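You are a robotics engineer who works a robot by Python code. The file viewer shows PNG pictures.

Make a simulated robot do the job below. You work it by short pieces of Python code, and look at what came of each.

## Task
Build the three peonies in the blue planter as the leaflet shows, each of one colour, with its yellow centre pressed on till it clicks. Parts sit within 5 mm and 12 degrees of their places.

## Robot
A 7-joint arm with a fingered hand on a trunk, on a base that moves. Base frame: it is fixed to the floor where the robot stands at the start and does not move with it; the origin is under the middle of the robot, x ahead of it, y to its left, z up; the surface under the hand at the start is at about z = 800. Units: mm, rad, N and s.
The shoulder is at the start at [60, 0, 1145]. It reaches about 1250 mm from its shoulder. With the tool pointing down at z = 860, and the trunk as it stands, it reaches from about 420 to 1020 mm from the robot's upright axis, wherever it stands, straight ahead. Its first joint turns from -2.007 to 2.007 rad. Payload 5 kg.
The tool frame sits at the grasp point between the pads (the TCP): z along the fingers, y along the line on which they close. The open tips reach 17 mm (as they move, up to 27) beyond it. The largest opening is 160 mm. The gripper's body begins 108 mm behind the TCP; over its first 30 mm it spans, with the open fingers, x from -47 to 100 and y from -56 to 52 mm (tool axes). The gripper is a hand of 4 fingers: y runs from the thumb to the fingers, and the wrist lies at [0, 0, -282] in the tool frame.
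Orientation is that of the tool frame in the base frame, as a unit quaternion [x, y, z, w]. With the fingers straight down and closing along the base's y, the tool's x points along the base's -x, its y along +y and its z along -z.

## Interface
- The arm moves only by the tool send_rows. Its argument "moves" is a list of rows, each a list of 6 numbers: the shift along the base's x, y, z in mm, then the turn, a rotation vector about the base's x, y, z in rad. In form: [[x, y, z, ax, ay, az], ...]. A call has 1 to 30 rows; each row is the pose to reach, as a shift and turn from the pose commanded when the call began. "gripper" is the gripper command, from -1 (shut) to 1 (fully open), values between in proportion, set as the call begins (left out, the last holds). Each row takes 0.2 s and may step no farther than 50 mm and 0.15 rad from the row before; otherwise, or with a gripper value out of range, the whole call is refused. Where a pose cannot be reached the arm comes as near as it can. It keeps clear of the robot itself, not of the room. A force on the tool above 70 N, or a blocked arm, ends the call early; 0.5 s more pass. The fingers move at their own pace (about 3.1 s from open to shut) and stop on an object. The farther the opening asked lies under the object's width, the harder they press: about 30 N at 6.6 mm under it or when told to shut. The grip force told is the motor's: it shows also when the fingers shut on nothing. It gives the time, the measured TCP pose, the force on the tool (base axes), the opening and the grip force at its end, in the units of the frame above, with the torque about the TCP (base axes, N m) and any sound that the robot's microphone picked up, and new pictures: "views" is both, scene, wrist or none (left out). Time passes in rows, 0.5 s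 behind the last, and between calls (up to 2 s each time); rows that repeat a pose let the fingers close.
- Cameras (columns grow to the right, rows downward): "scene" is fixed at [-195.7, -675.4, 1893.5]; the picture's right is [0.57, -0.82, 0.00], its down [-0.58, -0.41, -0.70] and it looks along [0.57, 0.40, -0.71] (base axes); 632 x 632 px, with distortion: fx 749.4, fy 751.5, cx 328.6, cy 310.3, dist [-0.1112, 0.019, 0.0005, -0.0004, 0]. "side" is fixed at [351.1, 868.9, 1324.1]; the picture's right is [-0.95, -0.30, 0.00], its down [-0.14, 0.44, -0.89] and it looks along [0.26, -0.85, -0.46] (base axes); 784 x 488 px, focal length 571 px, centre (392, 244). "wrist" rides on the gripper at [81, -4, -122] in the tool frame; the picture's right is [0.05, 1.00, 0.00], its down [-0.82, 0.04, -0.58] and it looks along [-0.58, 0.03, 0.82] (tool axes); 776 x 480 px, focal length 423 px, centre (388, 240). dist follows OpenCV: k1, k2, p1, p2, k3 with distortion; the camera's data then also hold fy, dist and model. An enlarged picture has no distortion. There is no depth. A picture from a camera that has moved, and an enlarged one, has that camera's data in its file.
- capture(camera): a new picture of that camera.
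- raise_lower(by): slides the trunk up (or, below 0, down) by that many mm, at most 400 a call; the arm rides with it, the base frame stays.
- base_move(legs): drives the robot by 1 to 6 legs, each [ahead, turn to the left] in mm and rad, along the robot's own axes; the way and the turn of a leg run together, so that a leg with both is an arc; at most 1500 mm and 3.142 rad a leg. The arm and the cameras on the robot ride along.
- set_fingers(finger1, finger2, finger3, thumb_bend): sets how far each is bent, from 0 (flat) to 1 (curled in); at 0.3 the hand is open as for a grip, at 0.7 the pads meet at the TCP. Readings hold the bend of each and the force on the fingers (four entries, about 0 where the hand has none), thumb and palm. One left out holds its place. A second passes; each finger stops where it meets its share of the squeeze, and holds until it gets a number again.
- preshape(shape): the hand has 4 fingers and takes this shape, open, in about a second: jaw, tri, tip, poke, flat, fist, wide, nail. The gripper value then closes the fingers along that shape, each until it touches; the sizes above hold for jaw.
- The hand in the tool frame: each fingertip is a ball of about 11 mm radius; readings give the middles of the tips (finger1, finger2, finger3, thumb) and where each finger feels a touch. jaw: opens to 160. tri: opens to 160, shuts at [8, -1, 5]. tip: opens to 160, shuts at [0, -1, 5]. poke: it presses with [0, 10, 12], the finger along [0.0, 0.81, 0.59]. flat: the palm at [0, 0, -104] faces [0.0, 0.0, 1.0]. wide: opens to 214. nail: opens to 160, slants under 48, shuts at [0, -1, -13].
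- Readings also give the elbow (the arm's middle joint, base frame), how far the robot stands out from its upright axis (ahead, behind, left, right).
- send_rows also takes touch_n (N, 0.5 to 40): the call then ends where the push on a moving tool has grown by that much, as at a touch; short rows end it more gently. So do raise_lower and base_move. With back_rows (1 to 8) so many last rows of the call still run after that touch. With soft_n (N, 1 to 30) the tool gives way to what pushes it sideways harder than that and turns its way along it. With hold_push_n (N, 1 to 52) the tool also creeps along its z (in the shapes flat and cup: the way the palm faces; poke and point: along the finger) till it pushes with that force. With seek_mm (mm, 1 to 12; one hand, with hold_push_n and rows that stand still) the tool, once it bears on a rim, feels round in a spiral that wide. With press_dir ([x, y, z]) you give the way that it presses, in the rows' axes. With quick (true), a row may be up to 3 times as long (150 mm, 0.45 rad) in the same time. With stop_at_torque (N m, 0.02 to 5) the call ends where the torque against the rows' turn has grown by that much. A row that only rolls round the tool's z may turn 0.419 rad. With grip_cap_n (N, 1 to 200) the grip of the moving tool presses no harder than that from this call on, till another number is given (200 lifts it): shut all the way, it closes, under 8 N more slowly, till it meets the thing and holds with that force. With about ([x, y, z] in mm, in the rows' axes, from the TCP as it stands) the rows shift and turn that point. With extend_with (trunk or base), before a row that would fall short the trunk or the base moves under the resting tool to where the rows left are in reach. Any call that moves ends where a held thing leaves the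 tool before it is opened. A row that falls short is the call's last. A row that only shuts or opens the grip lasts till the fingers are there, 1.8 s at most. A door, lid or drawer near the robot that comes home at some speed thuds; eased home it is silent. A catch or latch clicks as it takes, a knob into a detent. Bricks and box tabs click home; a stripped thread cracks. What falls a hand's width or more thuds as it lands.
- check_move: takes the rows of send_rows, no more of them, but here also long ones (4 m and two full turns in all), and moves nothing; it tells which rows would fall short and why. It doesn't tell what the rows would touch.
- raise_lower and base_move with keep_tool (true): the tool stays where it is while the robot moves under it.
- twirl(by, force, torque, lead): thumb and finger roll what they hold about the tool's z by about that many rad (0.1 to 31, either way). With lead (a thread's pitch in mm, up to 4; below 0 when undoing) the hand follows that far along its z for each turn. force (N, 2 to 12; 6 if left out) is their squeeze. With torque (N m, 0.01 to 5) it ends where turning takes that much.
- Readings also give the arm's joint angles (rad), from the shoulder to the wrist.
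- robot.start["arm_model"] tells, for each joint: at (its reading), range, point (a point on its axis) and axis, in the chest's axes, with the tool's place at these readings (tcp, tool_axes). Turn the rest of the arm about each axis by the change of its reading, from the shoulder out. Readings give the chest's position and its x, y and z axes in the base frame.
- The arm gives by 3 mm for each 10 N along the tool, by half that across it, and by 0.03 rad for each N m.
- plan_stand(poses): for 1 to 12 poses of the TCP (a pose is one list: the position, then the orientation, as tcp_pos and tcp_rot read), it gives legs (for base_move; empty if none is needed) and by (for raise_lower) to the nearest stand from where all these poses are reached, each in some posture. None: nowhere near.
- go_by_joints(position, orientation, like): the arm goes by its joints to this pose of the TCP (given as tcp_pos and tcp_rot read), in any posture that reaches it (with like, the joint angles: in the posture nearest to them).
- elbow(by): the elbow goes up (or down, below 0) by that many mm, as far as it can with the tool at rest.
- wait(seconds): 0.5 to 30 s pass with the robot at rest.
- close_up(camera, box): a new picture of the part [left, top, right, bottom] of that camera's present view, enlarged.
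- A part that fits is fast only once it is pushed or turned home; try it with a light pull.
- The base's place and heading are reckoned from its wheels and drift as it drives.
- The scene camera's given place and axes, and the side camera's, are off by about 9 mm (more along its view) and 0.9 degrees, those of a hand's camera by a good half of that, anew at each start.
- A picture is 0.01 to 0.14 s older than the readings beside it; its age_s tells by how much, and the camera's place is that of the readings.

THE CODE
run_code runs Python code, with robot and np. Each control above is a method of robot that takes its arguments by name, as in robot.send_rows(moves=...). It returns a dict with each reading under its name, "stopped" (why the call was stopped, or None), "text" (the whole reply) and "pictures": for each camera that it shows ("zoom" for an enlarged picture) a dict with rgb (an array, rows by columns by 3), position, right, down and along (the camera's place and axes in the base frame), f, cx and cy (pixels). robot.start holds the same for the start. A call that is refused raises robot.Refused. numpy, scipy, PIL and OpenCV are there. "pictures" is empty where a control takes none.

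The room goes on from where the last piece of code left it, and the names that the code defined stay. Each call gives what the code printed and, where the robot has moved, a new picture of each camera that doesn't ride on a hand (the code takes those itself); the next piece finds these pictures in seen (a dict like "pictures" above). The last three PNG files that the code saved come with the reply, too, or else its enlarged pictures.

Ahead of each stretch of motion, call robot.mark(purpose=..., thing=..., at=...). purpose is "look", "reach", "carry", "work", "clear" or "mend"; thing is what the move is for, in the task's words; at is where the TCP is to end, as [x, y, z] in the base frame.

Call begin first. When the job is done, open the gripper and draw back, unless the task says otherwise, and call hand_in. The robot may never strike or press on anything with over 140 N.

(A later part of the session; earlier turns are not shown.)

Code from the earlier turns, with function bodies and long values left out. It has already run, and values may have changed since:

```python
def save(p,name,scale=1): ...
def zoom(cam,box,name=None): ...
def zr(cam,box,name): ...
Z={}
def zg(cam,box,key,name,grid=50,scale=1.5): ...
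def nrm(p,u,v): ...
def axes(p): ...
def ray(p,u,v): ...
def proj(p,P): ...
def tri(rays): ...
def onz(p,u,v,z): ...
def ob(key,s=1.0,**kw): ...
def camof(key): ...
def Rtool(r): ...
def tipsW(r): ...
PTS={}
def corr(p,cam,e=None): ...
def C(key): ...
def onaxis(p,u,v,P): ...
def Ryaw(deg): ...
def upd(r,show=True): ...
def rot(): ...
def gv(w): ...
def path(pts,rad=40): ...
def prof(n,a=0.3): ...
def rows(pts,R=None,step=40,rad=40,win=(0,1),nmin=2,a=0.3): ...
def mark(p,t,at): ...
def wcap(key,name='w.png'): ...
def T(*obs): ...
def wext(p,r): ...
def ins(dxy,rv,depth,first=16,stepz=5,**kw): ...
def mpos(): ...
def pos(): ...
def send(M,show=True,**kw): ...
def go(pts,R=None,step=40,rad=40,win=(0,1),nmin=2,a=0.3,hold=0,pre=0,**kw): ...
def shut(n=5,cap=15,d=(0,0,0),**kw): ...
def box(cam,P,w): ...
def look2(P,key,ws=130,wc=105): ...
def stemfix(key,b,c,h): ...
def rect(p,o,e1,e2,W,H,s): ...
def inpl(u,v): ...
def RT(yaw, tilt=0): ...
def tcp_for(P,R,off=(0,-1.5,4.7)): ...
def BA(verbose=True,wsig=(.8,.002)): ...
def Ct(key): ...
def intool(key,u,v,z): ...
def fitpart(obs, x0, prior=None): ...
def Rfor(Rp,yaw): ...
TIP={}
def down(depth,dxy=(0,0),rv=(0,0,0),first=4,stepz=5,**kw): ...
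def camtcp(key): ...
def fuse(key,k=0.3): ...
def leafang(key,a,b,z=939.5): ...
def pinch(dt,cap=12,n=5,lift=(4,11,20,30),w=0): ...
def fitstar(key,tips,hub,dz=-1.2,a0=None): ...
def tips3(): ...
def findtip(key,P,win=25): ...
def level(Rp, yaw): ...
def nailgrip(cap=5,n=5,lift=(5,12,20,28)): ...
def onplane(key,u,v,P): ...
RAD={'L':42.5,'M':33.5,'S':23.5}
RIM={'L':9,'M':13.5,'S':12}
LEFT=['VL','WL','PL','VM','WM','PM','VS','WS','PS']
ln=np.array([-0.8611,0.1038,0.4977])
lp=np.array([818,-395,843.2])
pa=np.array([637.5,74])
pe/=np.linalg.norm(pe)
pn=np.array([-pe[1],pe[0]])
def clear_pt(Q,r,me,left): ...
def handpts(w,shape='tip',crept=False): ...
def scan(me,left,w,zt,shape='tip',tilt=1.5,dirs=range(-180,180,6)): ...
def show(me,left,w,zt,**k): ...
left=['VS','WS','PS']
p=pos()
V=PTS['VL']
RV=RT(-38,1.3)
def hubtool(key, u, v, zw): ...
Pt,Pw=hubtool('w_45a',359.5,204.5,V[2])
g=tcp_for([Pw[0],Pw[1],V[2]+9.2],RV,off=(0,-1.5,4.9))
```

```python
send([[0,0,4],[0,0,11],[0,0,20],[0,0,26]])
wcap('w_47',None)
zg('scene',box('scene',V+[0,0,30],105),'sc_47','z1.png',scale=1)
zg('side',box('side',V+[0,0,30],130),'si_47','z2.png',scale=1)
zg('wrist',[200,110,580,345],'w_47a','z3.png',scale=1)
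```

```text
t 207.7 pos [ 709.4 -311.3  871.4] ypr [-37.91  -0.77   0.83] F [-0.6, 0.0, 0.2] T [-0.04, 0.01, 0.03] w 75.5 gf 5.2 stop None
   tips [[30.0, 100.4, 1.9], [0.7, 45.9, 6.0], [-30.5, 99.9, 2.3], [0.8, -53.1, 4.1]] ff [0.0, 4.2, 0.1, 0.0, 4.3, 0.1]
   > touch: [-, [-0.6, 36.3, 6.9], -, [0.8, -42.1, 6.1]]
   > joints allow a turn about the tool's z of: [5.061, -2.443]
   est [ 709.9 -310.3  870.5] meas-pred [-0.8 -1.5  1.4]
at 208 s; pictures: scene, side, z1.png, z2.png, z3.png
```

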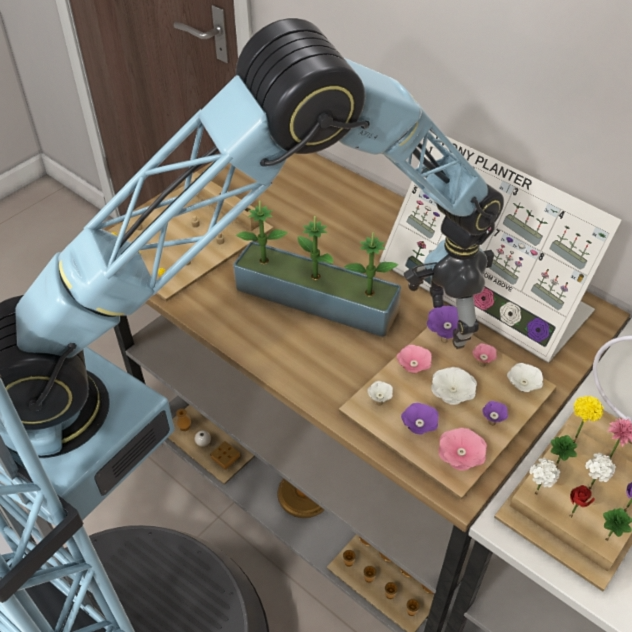

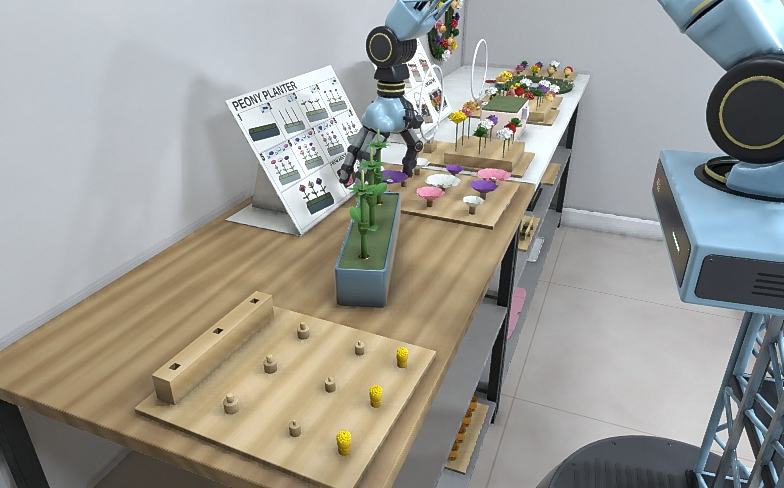

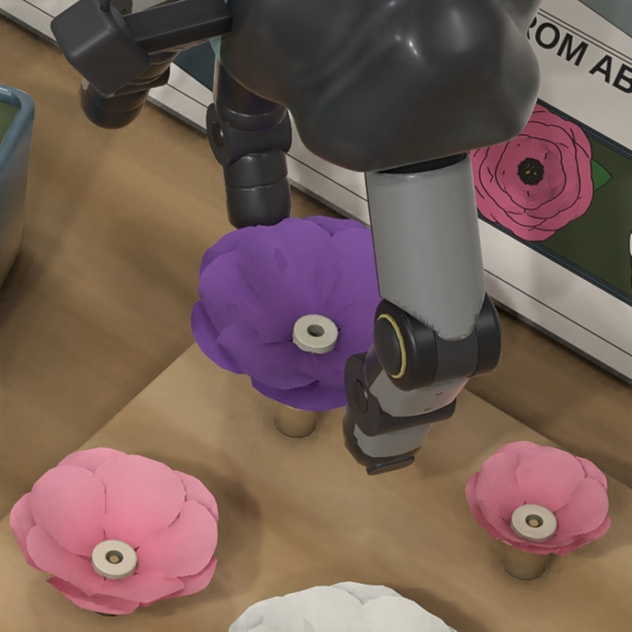

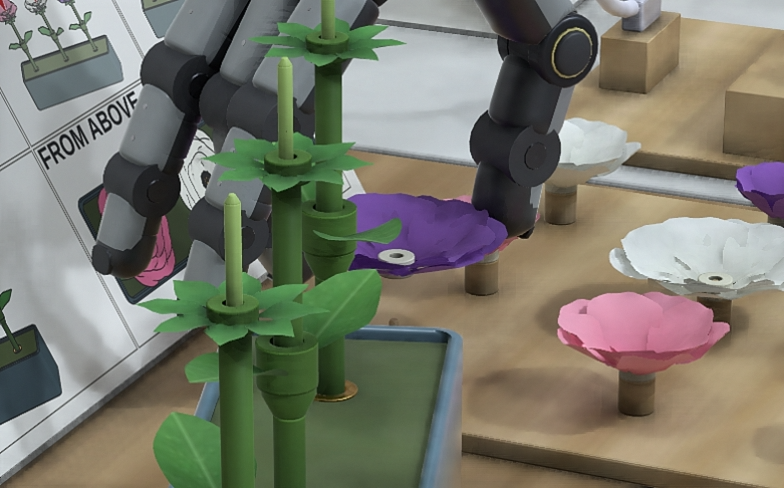

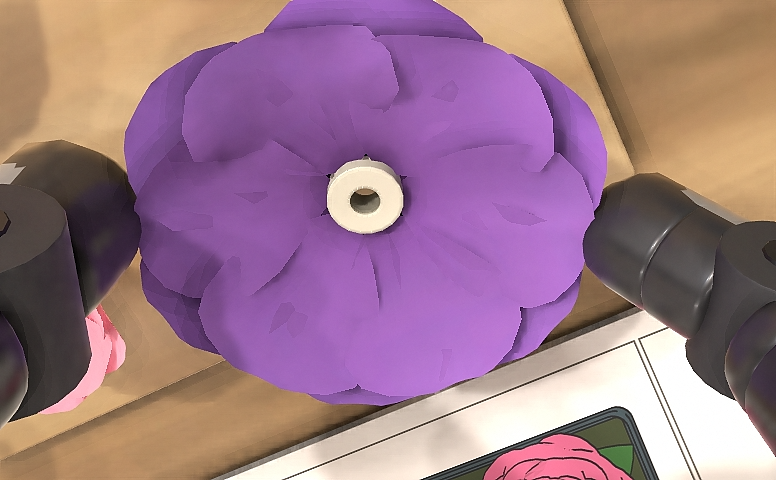

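```python
hubw=T(('si_47',396,256),('sc_47',315,331)); print(hubw, rot().inv().apply(hubw[0]-pos()))
P=intool('w_47a',365.5,200,13.4); print(P)
TIP[3]=T(('si_43',484.5,11),('sc_29',312.5,334))[0]; print(TIP[3])
Rg=RT(-79.3,1.3)
g=np.array([TIP[3][0],TIP[3][1],TIP[3][2]+9+6.5])-Rg.apply(P); print(g)
p=pos(); mark('carry','large purple petals',[g[0],g[1],1011])
go([[p[0],p[1],g[2]+22],[g[0],g[1],g[2]+22],g],R=Rg,step=32,rad=60,win=(0.15,0.9))
wcap('w_48',None)
look2(TIP[3]+[0,0,5],'48')
zg('wrist',[200,110,580,345],'w_48a','z3.png',scale=1)
print(proj(C('si_48'),TIP[3]),proj(C('sc_48'),TIP[3]))
```

```text
(array([ 709.8, -311.8,  854.9]), array([0.08, 0.08])) [-0.77754765 -1.53790216 15.56433379]
[-0.04228469 -2.52631582 13.4       ]
[ 683.8 -150.6 1022.5]
[ 685.97517607 -150.1459633  1051.45386633]
t 211.2 pos [ 685.9 -150.  1051.9] ypr [-79.28  -1.42   0.46] F [0.1, 0.2, -0.7] T [0.05, 0.01, 0.03] w 75.1 gf 5.1 stop None
   tips [[30.0, 100.4, 1.9], [0.7, 45.9, 6.0], [-30.5, 99.9, 2.3], [0.8, -53.1, 4.1]] ff [0.0, 4.2, 0.0, 0.0, 4.2, 0.0]
   > touch: [-, [-1.4, 36.5, 7.4], -, [0.9, -42.4, 5.6]]
   > joints allow a turn about the tool's z of: [4.363, -3.491]
   est [ 685.9 -150.1 1051.7] meas-pred [-0.1  0.1  0.4]
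[394.13140739 258.0383122 ] [312.69317137 327.83310026]
at 211 s; pictures: scene, side, z1.png, z2.png, z3.png
```

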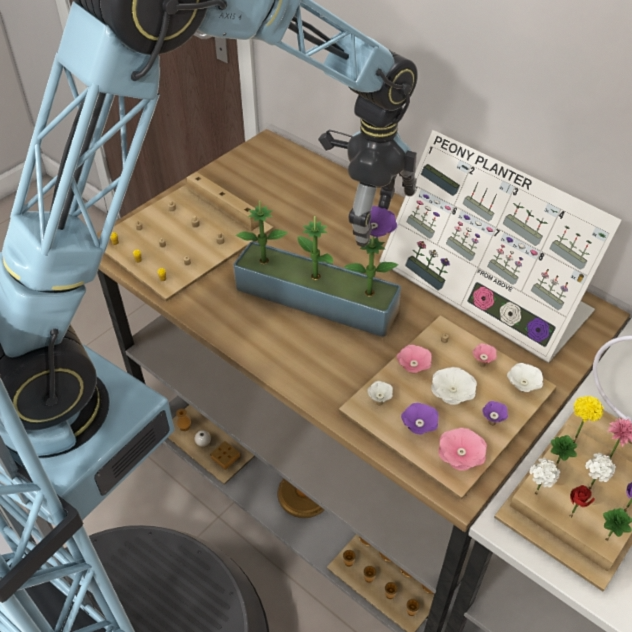

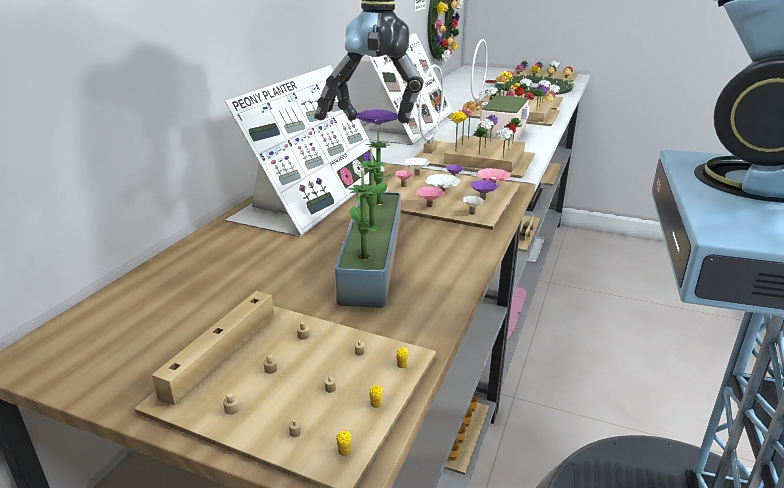

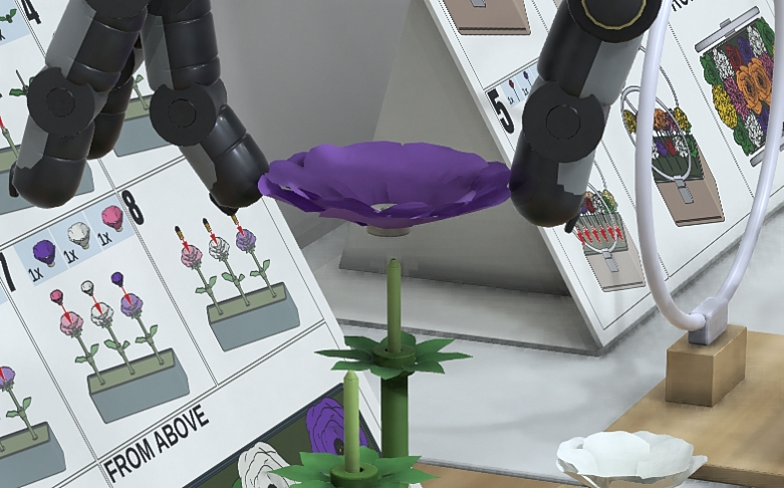

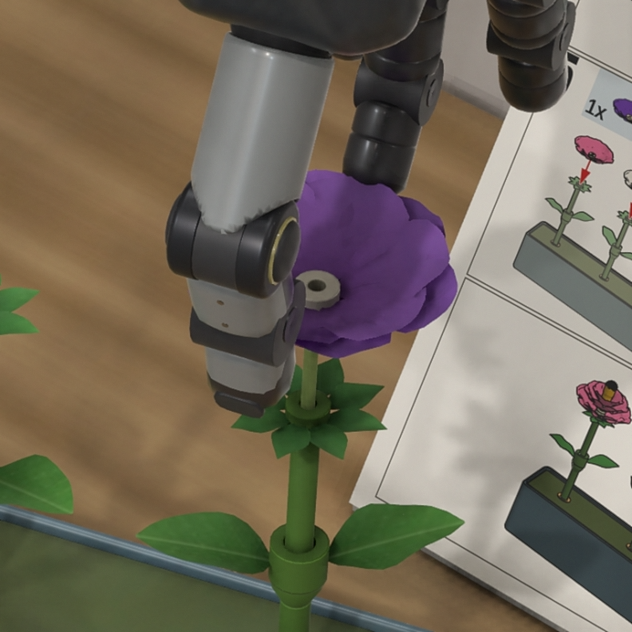

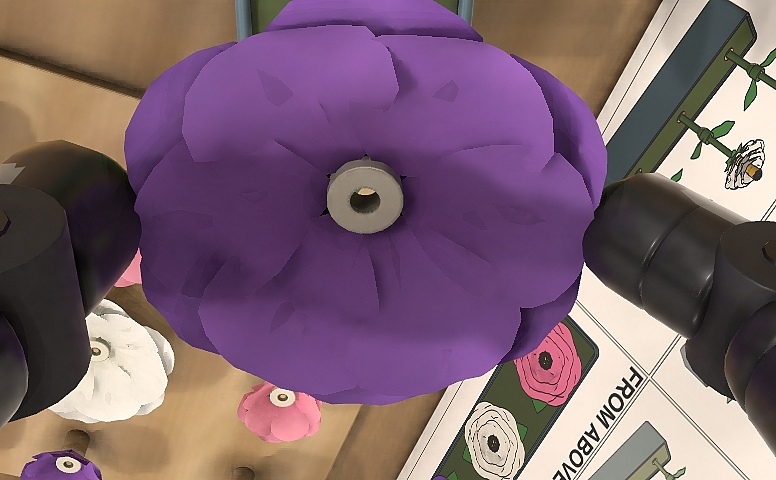

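```python
hub=T(('si_48',389.3,211),('sc_48',317.5,285.5)); print(hub, rot().inv().apply(hub[0]-pos()))
dxy=(TIP[3]-hub[0])[:2]; print(dxy); assert np.abs(dxy).max()<3
down(hub[0][2]-997.5+3,dxy=dxy,first=3,stepz=4,touch_n=2.5)
wcap('w_49',None)
look2(TIP[3]+[0,0,-20],'49')
zg('wrist',[200,110,580,345],'w_49a','z3.png',scale=1)
```

```text
(array([ 685.3, -150.4, 1037.7]), array([0.13, 0.13])) [-0.26416839 -1.04506631 13.99840319]
[-1.5 -0.2]
t 214.1 pos [ 685.1 -149.6 1012.3] ypr [-79.28  -1.35   0.37] F [-1.1, -0.4, -0.8] T [0.0, 0.09, 0.03] w 65.6 gf 4.6 stop stopped in row 12: the force on the tool changed by as much as was asked; the commanded pose now lies on the row's line, as far along as the tool got
   tips [[30.0, 100.4, 1.9], [-0.7, 39.4, 5.1], [-30.5, 99.9, 2.3], [-0.4, -49.2, 4.5]] ff [0.0, 2.9, 0.0, 0.1, 3.9, 0.0]
   > touch: [-, [0.3, 39.7, -8.6], -, [0.4, -38.0, 3.0]]
   > joints allow a turn about the tool's z of: [4.363, -3.491]
   > stopped in row 12: the force on the tool changed by as much as was asked; the commanded pose now lies on the row's line, as far along as the tool got
   est [ 684.7 -150.  1012.3] meas-pred [0.7 0.7 3.8]
went [ -1.3   0.  -39.4]
at 214 s; pictures: scene, side, z1.png, z2.png, z3.png
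```

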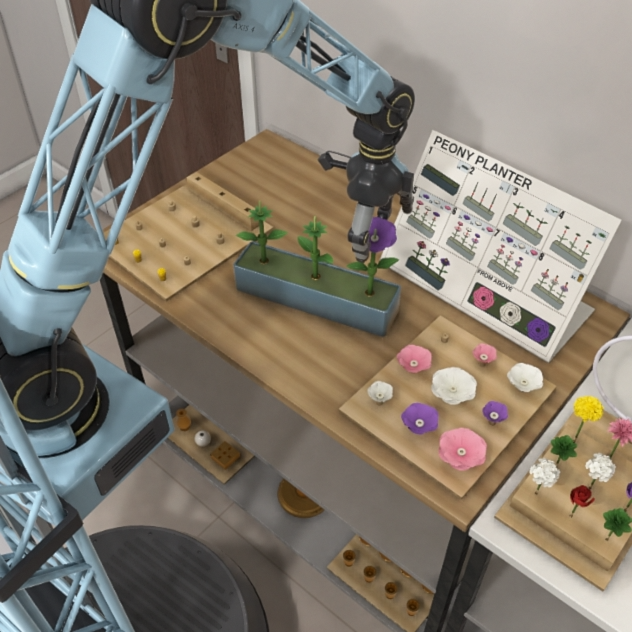

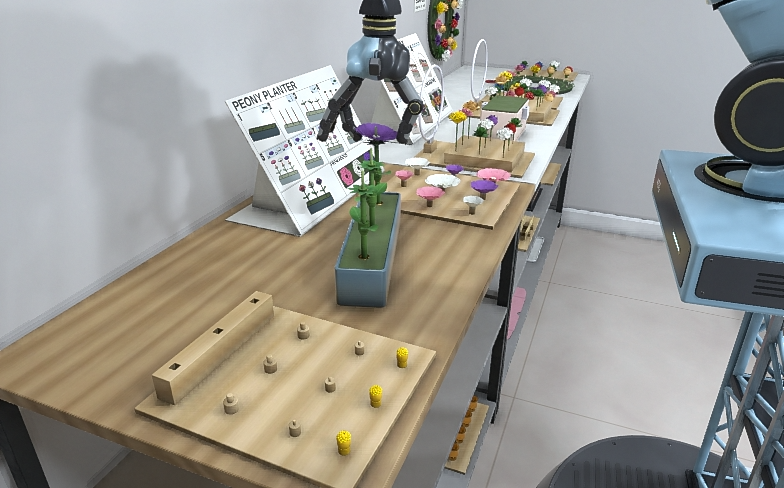

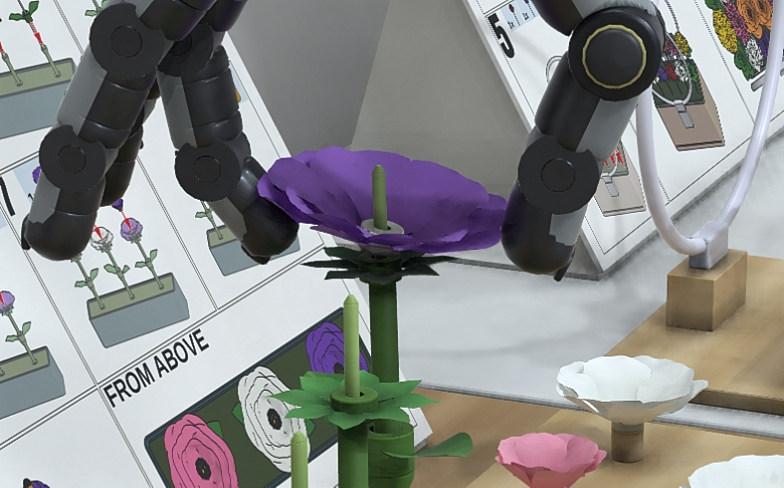

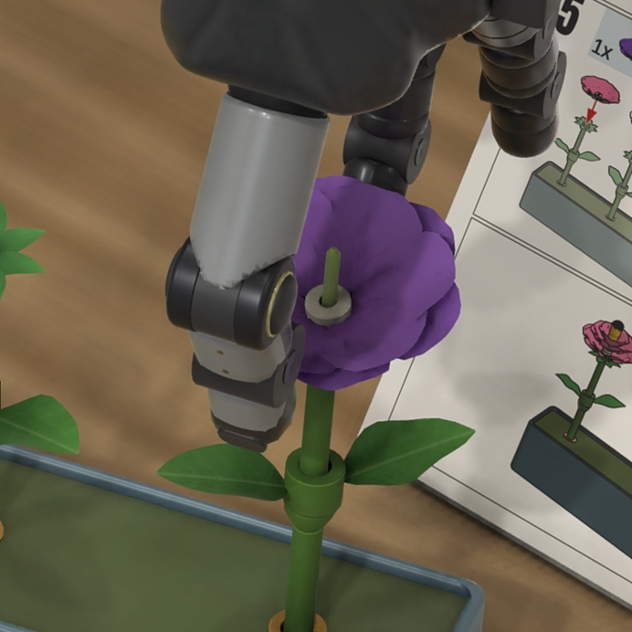

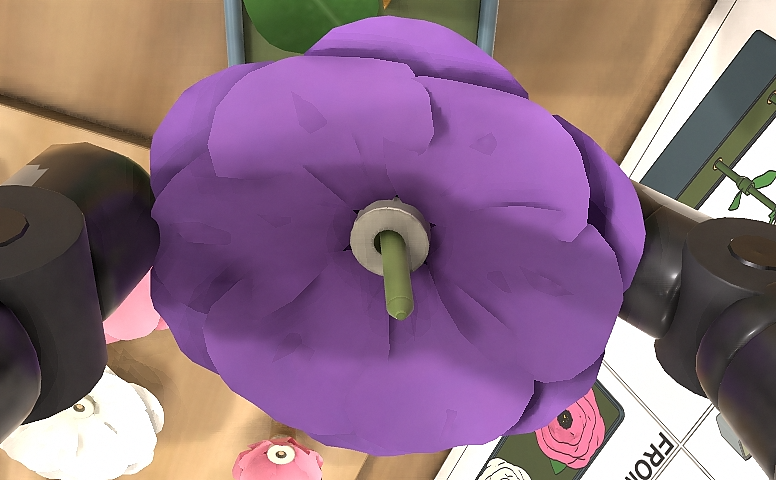

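```python
p=pos()
mark('clear','large purple petals',[p[0],p[1],1062])
go([[p[0],p[1],1062]],R=RT(-79.3,1.3),pre=2,w=97,step=25)
wcap('w_50',None)
look2(TIP[3]+[0,0,-20],'50')
zg('wrist',[200,40,580,275],'w_50a','z3.png',scale=1)
```

```text
t 216.8 pos [ 685.8 -150.7 1060.7] ypr [-79.28  -1.49   0.55] F [-0.2, 0.0, 0.7] T [-0.01, -0.01, 0.01] w 97.1 gf 0.1 stop None
   tips [[29.7, 123.0, -13.2], [0.0, 58.7, 6.7], [-29.5, 124.2, -15.1], [0.5, -61.9, 4.4]] ff [0.0, 0.0, 0.0, 0.0, 0.0, 0.0]
   > joints allow a turn about the tool's z of: [4.363, -3.491]
   est [ 685.1 -150.3 1061.5] meas-pred [ 1.1 -0.7 -1.3]
at 217 s; pictures: scene, side, z1.png, z2.png, z3.png
```

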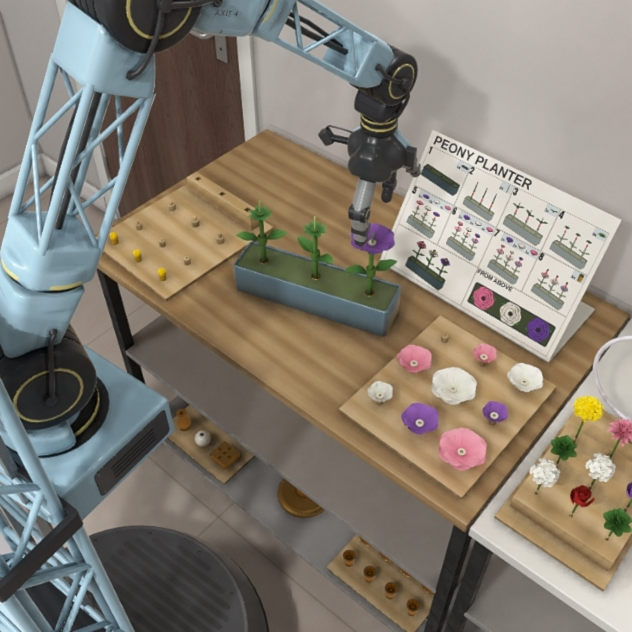

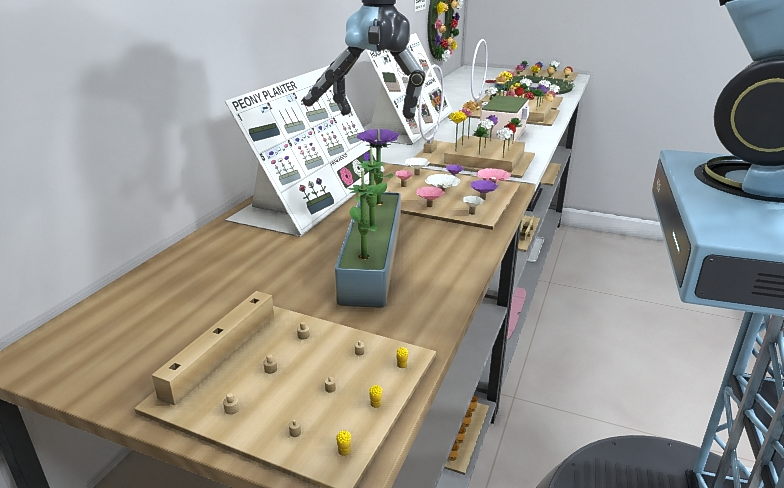

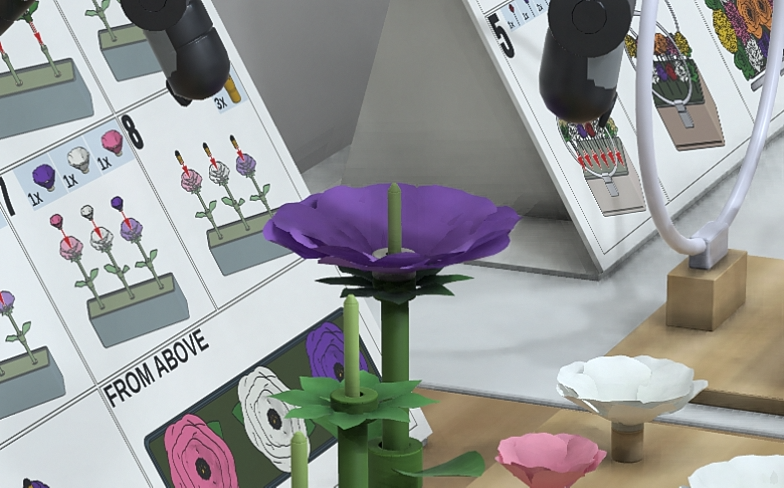

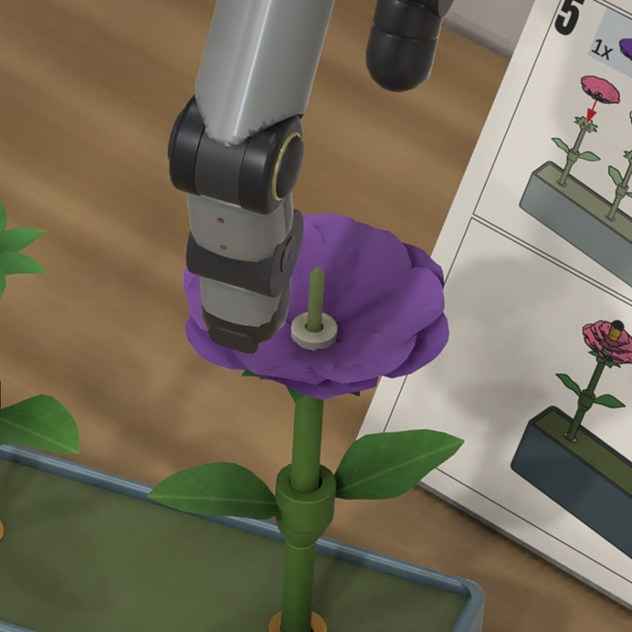

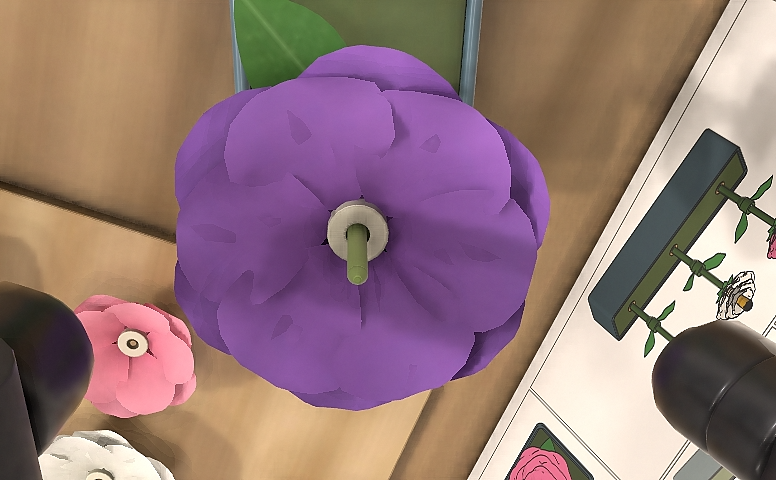

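```python
print(T(('si_50',394,254),('sc_50',314.5,327)),T(('si_50',394,182),('sc_50',317.5,267)),leafang('sc_50',(150,494),(464,440)))
def reachcup(n,ydir,w,dz,key,tilt=1.3,hover=22,name=None):
    V=PTS[n]; R=RT(ydir-90,tilt)
    g=tcp_for([V[0],V[1],V[2]+dz],R,off=(0,-1.5,4.9))
    mark('reach',name or n,g)
    p=pos()
    go([[g[0],g[1],p[2]+2],g+[0,0,hover]],R=R,w=w,step=40,rad=110,win=(0,0.7))
    wcap('w_'+key); fuse('w_'+key)
    zg('wrist',[200,80,580,315],'w_'+key+'a','z3.png',scale=1)
    print(proj(C('w_'+key+'a'),V)); return R
RV=reachcup('WL',34,97,8.0,'51',name='large white petals')
```

```text
(array([ 683.8, -150.4,  999.1]), array([0.18, 0.18])) (array([ 683.7, -150.2, 1022.8]), array([0.07, 0.07])) (np.float64(-40.5), np.float64(102.8), array([ 685.5, -150.2,  939.5]))
t 219.9 pos [ 603.  -386.9  866.1] ypr [-56.3   -1.45   0.52] F [-0.4, 0.9, 0.3] T [0.0, 0.01, 0.0] w 97.1 gf 0.0 stop None
   tips [[29.7, 123.0, -13.2], [0.0, 58.7, 6.7], [-29.5, 124.2, -15.1], [0.5, -61.9, 4.4]] ff [0.1, 0.0, 0.1, 0.0, 0.1, 0.0]
   > joints allow a turn about the tool's z of: [5.061, -2.618]
   est [ 602.4 -386.7  865.9] meas-pred [ 1.5 -0.6  0.5]
   fused [ 602.5 -386.8  866.4] cam [ 602.7 -387.3  867.5]
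[368.41966255 195.75951615]
at 220 s; pictures: scene, side, w.png, z3.png
```

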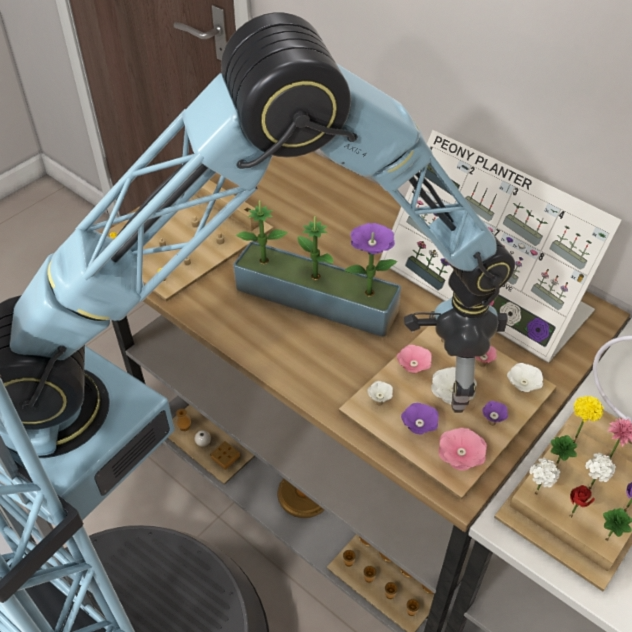

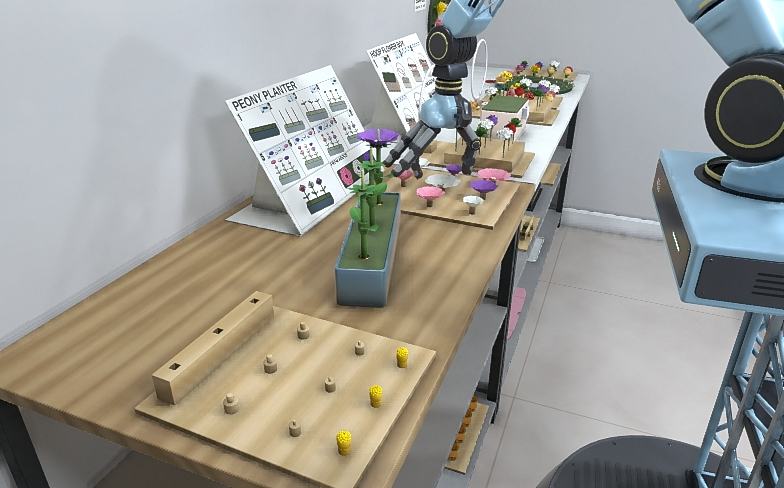

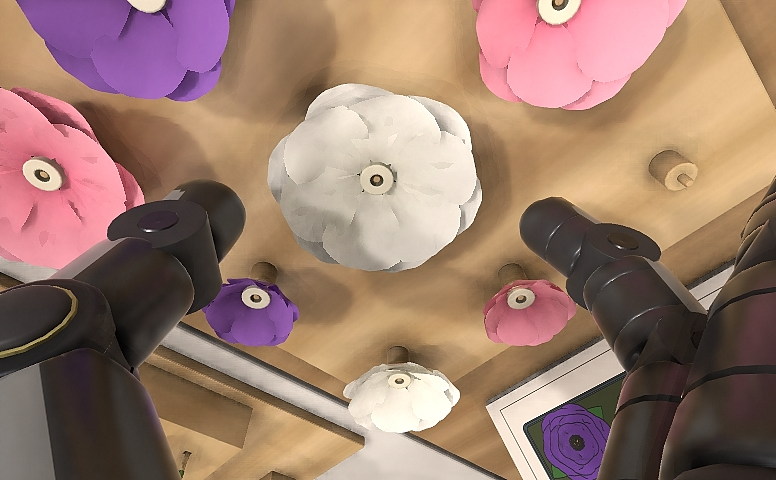

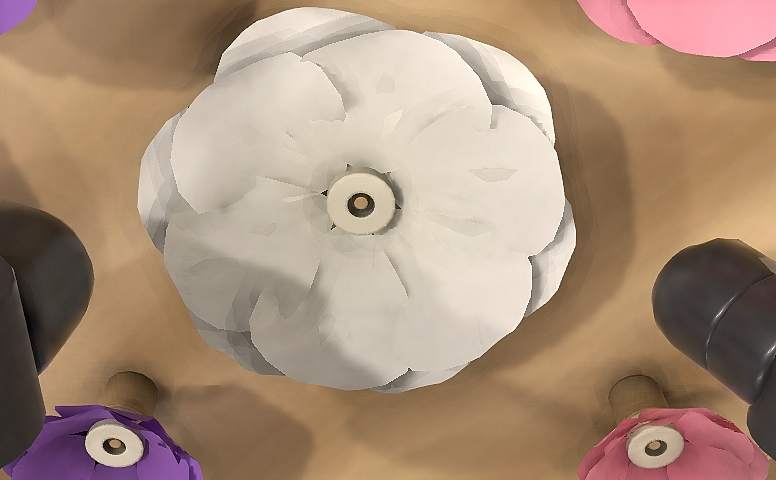

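```python
ob('w_51a',WL=(361,204),VS=(115,443.5),PS=(655,446))
def grabcup(n,key,uv,R,dz,cap=5,yoff=-2.0,lift=(0,4,11,20,27)):
    V=PTS[n]
    Pt,Pw=hubtool('w_'+key+'a',*uv,V[2]); print(Pt.round(1),Pw.round(1))
    g=tcp_for([Pw[0],Pw[1],V[2]+dz],R,off=(0,yoff,4.9))
    go([[g[0],g[1],g[2]+10],g],R=R,step=12,show=False)
    z=pos()[2]-V[2]
    send([[0,0,0]]+[[0,0,x] for x in lift],w=0,grip_cap_n=cap)
    k=key+'g'; wcap('w_'+k,None)
    zg('wrist',[200,110,580,345],'w_'+k+'a','z3.png',scale=1)
    print('hub depth in tool',z); return z
zh=grabcup('WL','51',(361,204),RV,8.0)
look2(PTS['WL']+[0,0,30],'51g')
```

```text
[ 0.  -3.7 35.6] [ 600.3 -388.5  830.7]
t 223.4 pos [ 600.8 -386.8  871. ] ypr [-55.79  -0.84   0.85] F [0.1, -1.0, -0.2] T [-0.03, -0.03, 0.0] w 78.6 gf 4.9 stop None
   tips [[29.6, 110.9, -4.0], [0.5, 46.6, 5.9], [-30.2, 100.0, 1.8], [-0.3, -54.8, 4.2]] ff [0.0, 4.4, 0.1, 0.0, 4.4, 0.0]
   > touch: [-, [1.6, 38.4, 6.3], -, [-3.4, -43.9, 5.0]]
   > joints allow a turn about the tool's z of: [5.061, -2.618]
   est [ 601.2 -387.1  871. ] meas-pred [-0.6  0.5 -0.1]
hub depth in tool 13.391142058274681
at 223 s; pictures: scene, side, z3.png, z1.png, z2.png
```

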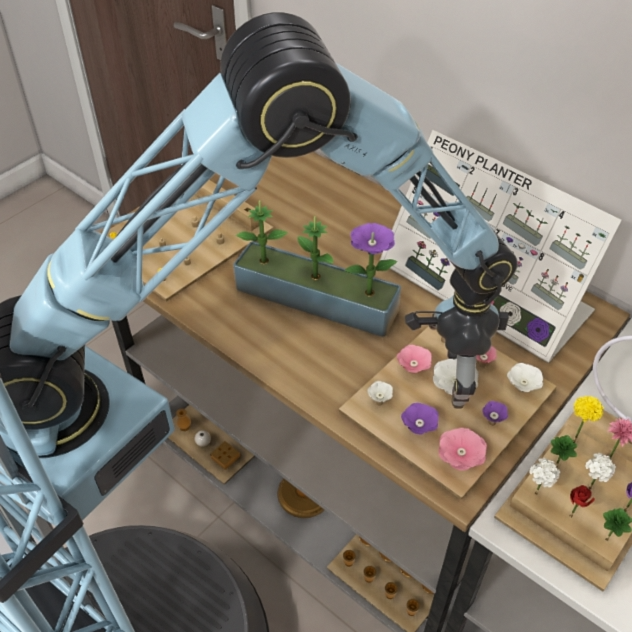

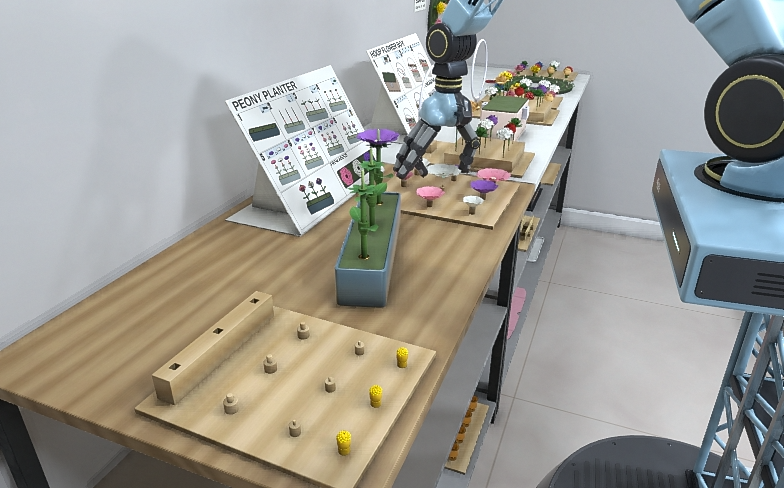

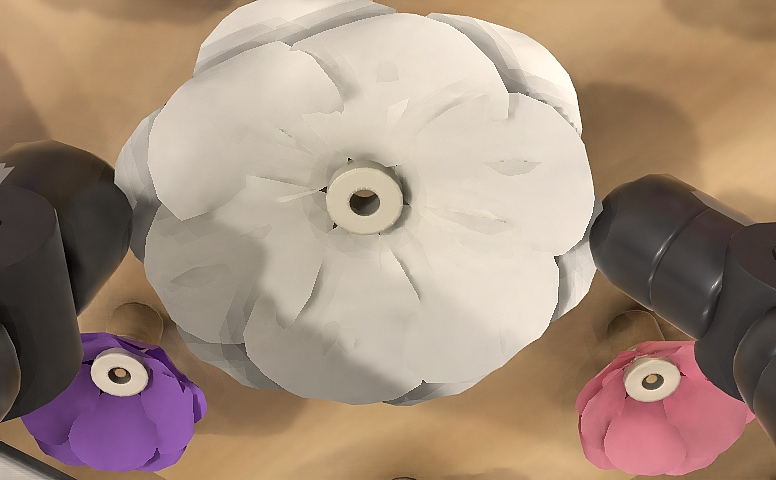

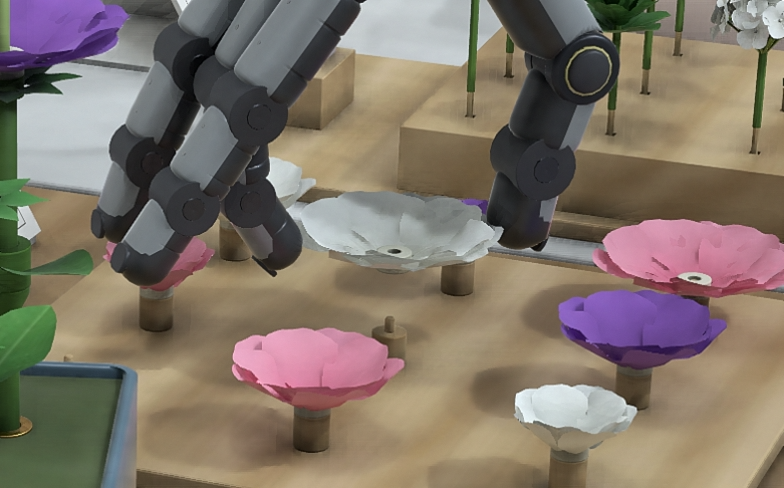

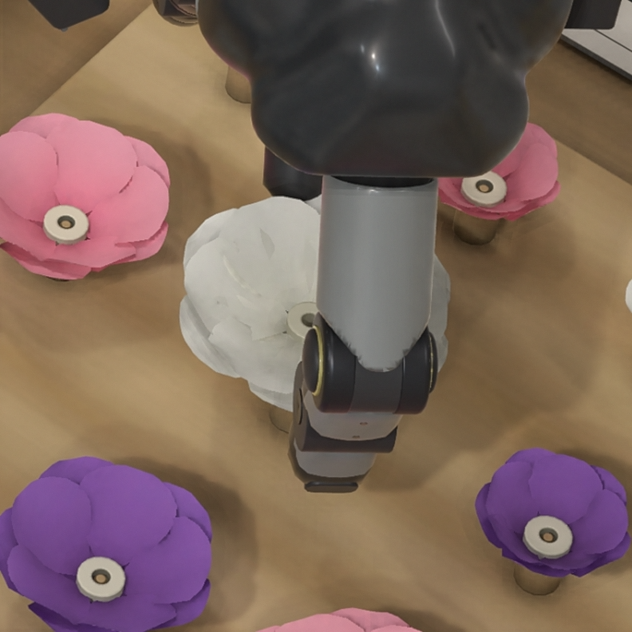

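```python
def carrycup(i,P,Rg,name,key,seat,gap=9):
    g=np.array([TIP[i][0],TIP[i][1],TIP[i][2]+gap+7])-Rg.apply(P)
    p=pos(); mark('carry',name,[g[0],g[1],g[2]-(TIP[i][2]+gap+7-seat)])
    go([[p[0],p[1],g[2]+24],[g[0],g[1],g[2]+24],g],R=Rg,step=34,rad=70,win=(0.15,0.9))
    wcap('w_'+key,None)
    look2(TIP[i]+[0,0,5],key)
    zg('wrist',[200,110,580,345],'w_'+key+'a','z3.png',scale=1)
    print('tip',proj(C('si_'+key),TIP[i]),proj(C('sc_'+key),TIP[i]))
    Hh=np.array([TIP[i][0],TIP[i][1],TIP[i][2]+gap+7]); print('hub aim',proj(C('si_'+key),Hh),proj(C('sc_'+key),Hh))
P=intool('w_51ga',364.5,201,13.6)+[0,0.8,0]; print(P)
zg('scene',box('scene',TIP[2],105),'sc_52t','z1.png',scale=1)
def autotip(key,P,r=22):
    # tip of the pale green pin near its predicted place
    im=Z[key]['rgb'].astype(float); u,v=proj(C(key),P); u0,v0=int(u),int(v)
    sub=im[v0-r:v0+45,u0-r:u0+r]; R_,G,B=sub[...,0],sub[...,1],sub[...,2]
    m=(G>R_*1.08)&(G>B*1.25)
    rows_=np.where(m.sum(1)>=3)[0]; top=rows_[0]
    ys=np.arange(top+10,min(top+34,m.shape[0])); xs=np.array([np.where(m[y])[0].mean() for y in ys]); k=np.polyfit(ys,xs,1)
    return u0-r+np.polyval(k,top),v0-r+top
print(autotip('sc_52t',TIP[2]),proj(C('sc_52t'),TIP[2]))
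TIP[2]=T(('si_50',350.5,294.5),('sc_52t',*autotip('sc_52t',TIP[2])))[0]; print(TIP[2])
carrycup(2,P,RT(-97.3,1.3),'large white petals','52',999)
```

```text
[-0.37907198 -1.89533674 13.6       ]
(np.float64(318.7974430641822), np.int64(321)) [318.40647919 319.61274607]
[ 660.4  -38.3 1022.2]
t 228.1 pos [ 662.7  -39.2 1051.8] ypr [-97.06  -1.28  -0.24] F [0.6, -0.1, -0.1] T [0.0, -0.01, 0.01] w 78.4 gf 5.5 stop None
   tips [[29.6, 110.9, -4.0], [0.5, 46.6, 5.9], [-30.2, 100.0, 1.8], [0.4, -54.3, 3.6]] ff [0.0, 4.2, 0.0, 0.0, 4.2, 0.0]
   > touch: [-, [2.5, 38.8, 6.2], -, [-2.6, -44.0, 4.7]]
   > joints allow a turn about the tool's z of: [3.84, -4.014]
   est [ 662.4  -38.8 1051.8] meas-pred [ 0.7 -1.1 -0. ]
tip [393.35323963 262.10795862] [319.37731711 332.56214553]
hub aim [392.68897575 208.08449278] [318.9485516  291.52484896]
at 228 s; pictures: scene, side, z1.png, z2.png, z3.png
```

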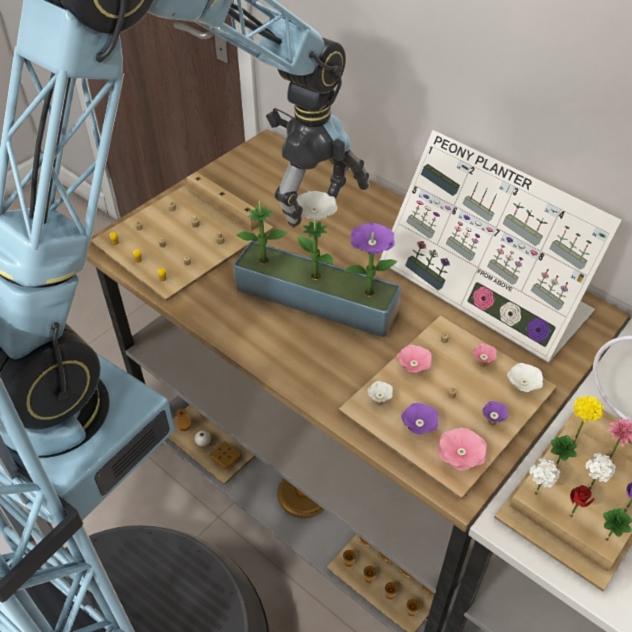

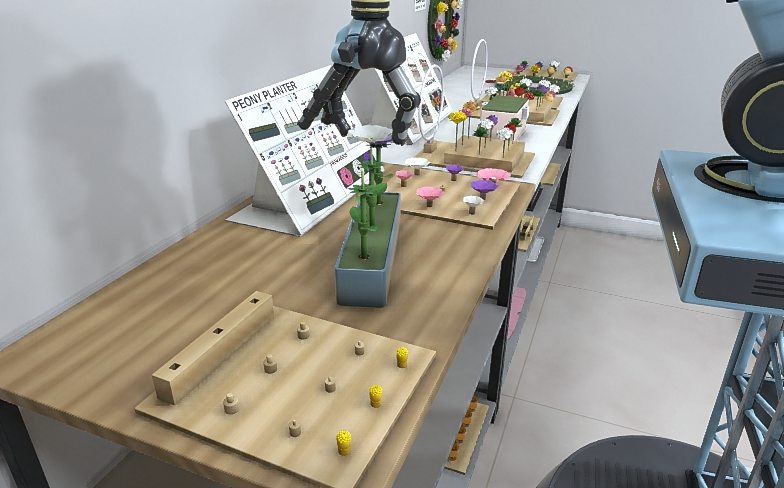

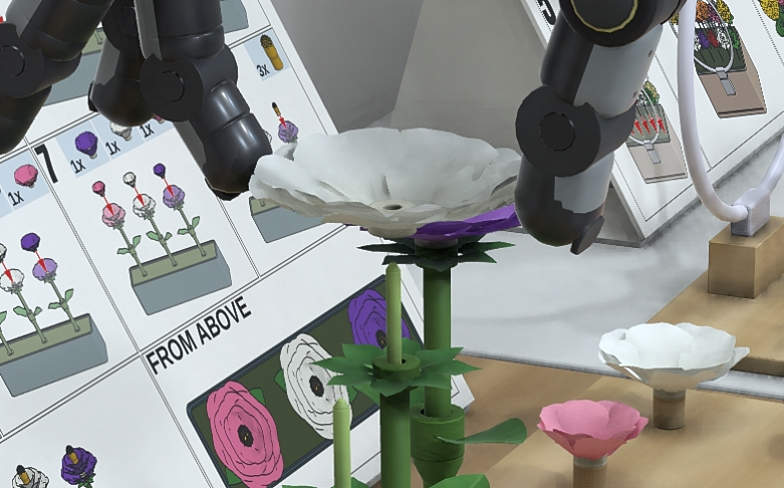

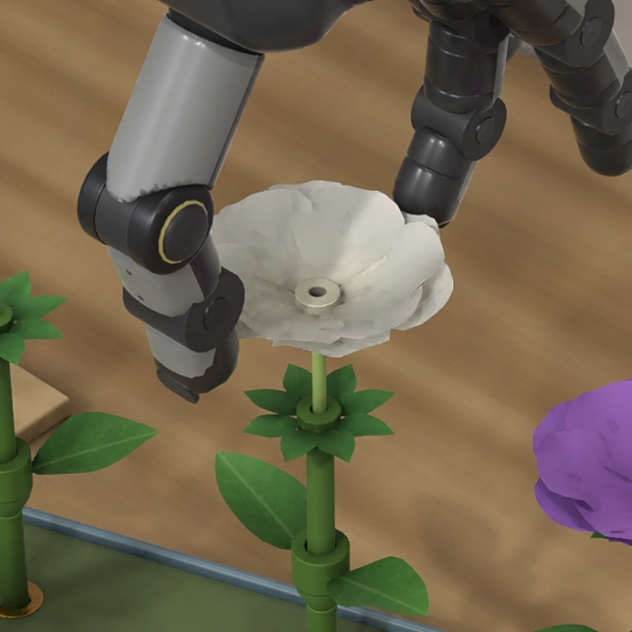

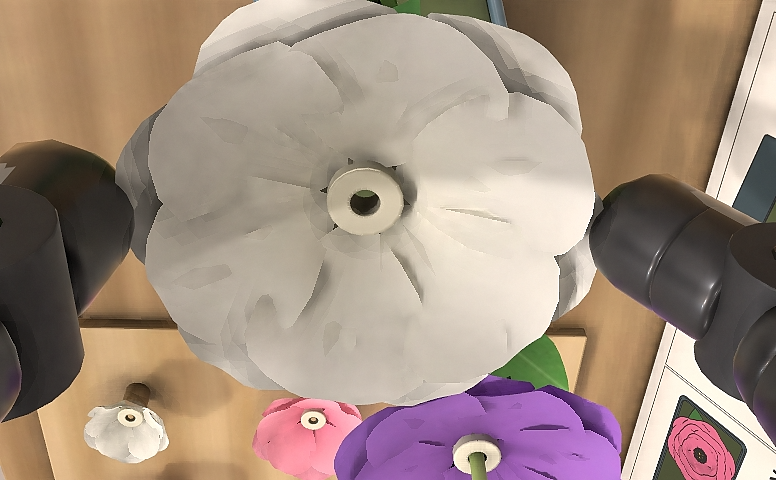

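```python
def thread(i,key,si,sc,seat,above=1.5):
    hub=T(('si_'+key,*si),('sc_'+key,*sc)); dxy=(TIP[i]-hub[0])[:2]; print(hub,dxy,'in tool',rot().inv().apply(hub[0]-pos()).round(1)); assert np.abs(dxy).max()<3
    down(hub[0][2]-seat-above,dxy=dxy,first=3,stepz=4,touch_n=2.5)
    k=key+'d'; wcap('w_'+k,None); look2(TIP[i]+[0,0,-15],k); zg('wrist',[200,110,580,345],'w_'+k+'a','z3.png',scale=1)
thread(2,'52',(393.5,207),(317.5,291.5),999)
```

```text
(array([ 660. ,  -38.1, 1038.5]), array([0.12, 0.12])) [ 0.4 -0.2] in tool [ 0.4 -2.8 13.3]
t 230.5 pos [ 661.6  -37.7 1012.6] ypr [-97.06  -1.28  -0.24] F [-0.9, -0.8, 0.1] T [0.0, 0.02, 0.0] w 78.4 gf 4.9 stop None
   tips [[29.6, 110.9, -4.0], [0.5, 46.6, 5.9], [-30.2, 100.0, 1.8], [0.4, -54.3, 3.6]] ff [0.1, 4.3, 0.1, 0.0, 4.2, 0.0]
   > touch: [-, [2.2, 39.2, 4.9], -, [-2.3, -44.0, 5.7]]
   > joints allow a turn about the tool's z of: [3.84, -4.014]
   est [ 662.4  -38.5 1013.4] meas-pred [-1.2  1.3 -1.2]
went [ -0.    0.2 -38.4]
at 230 s; pictures: scene, side, z1.png, z2.png, z3.png
```

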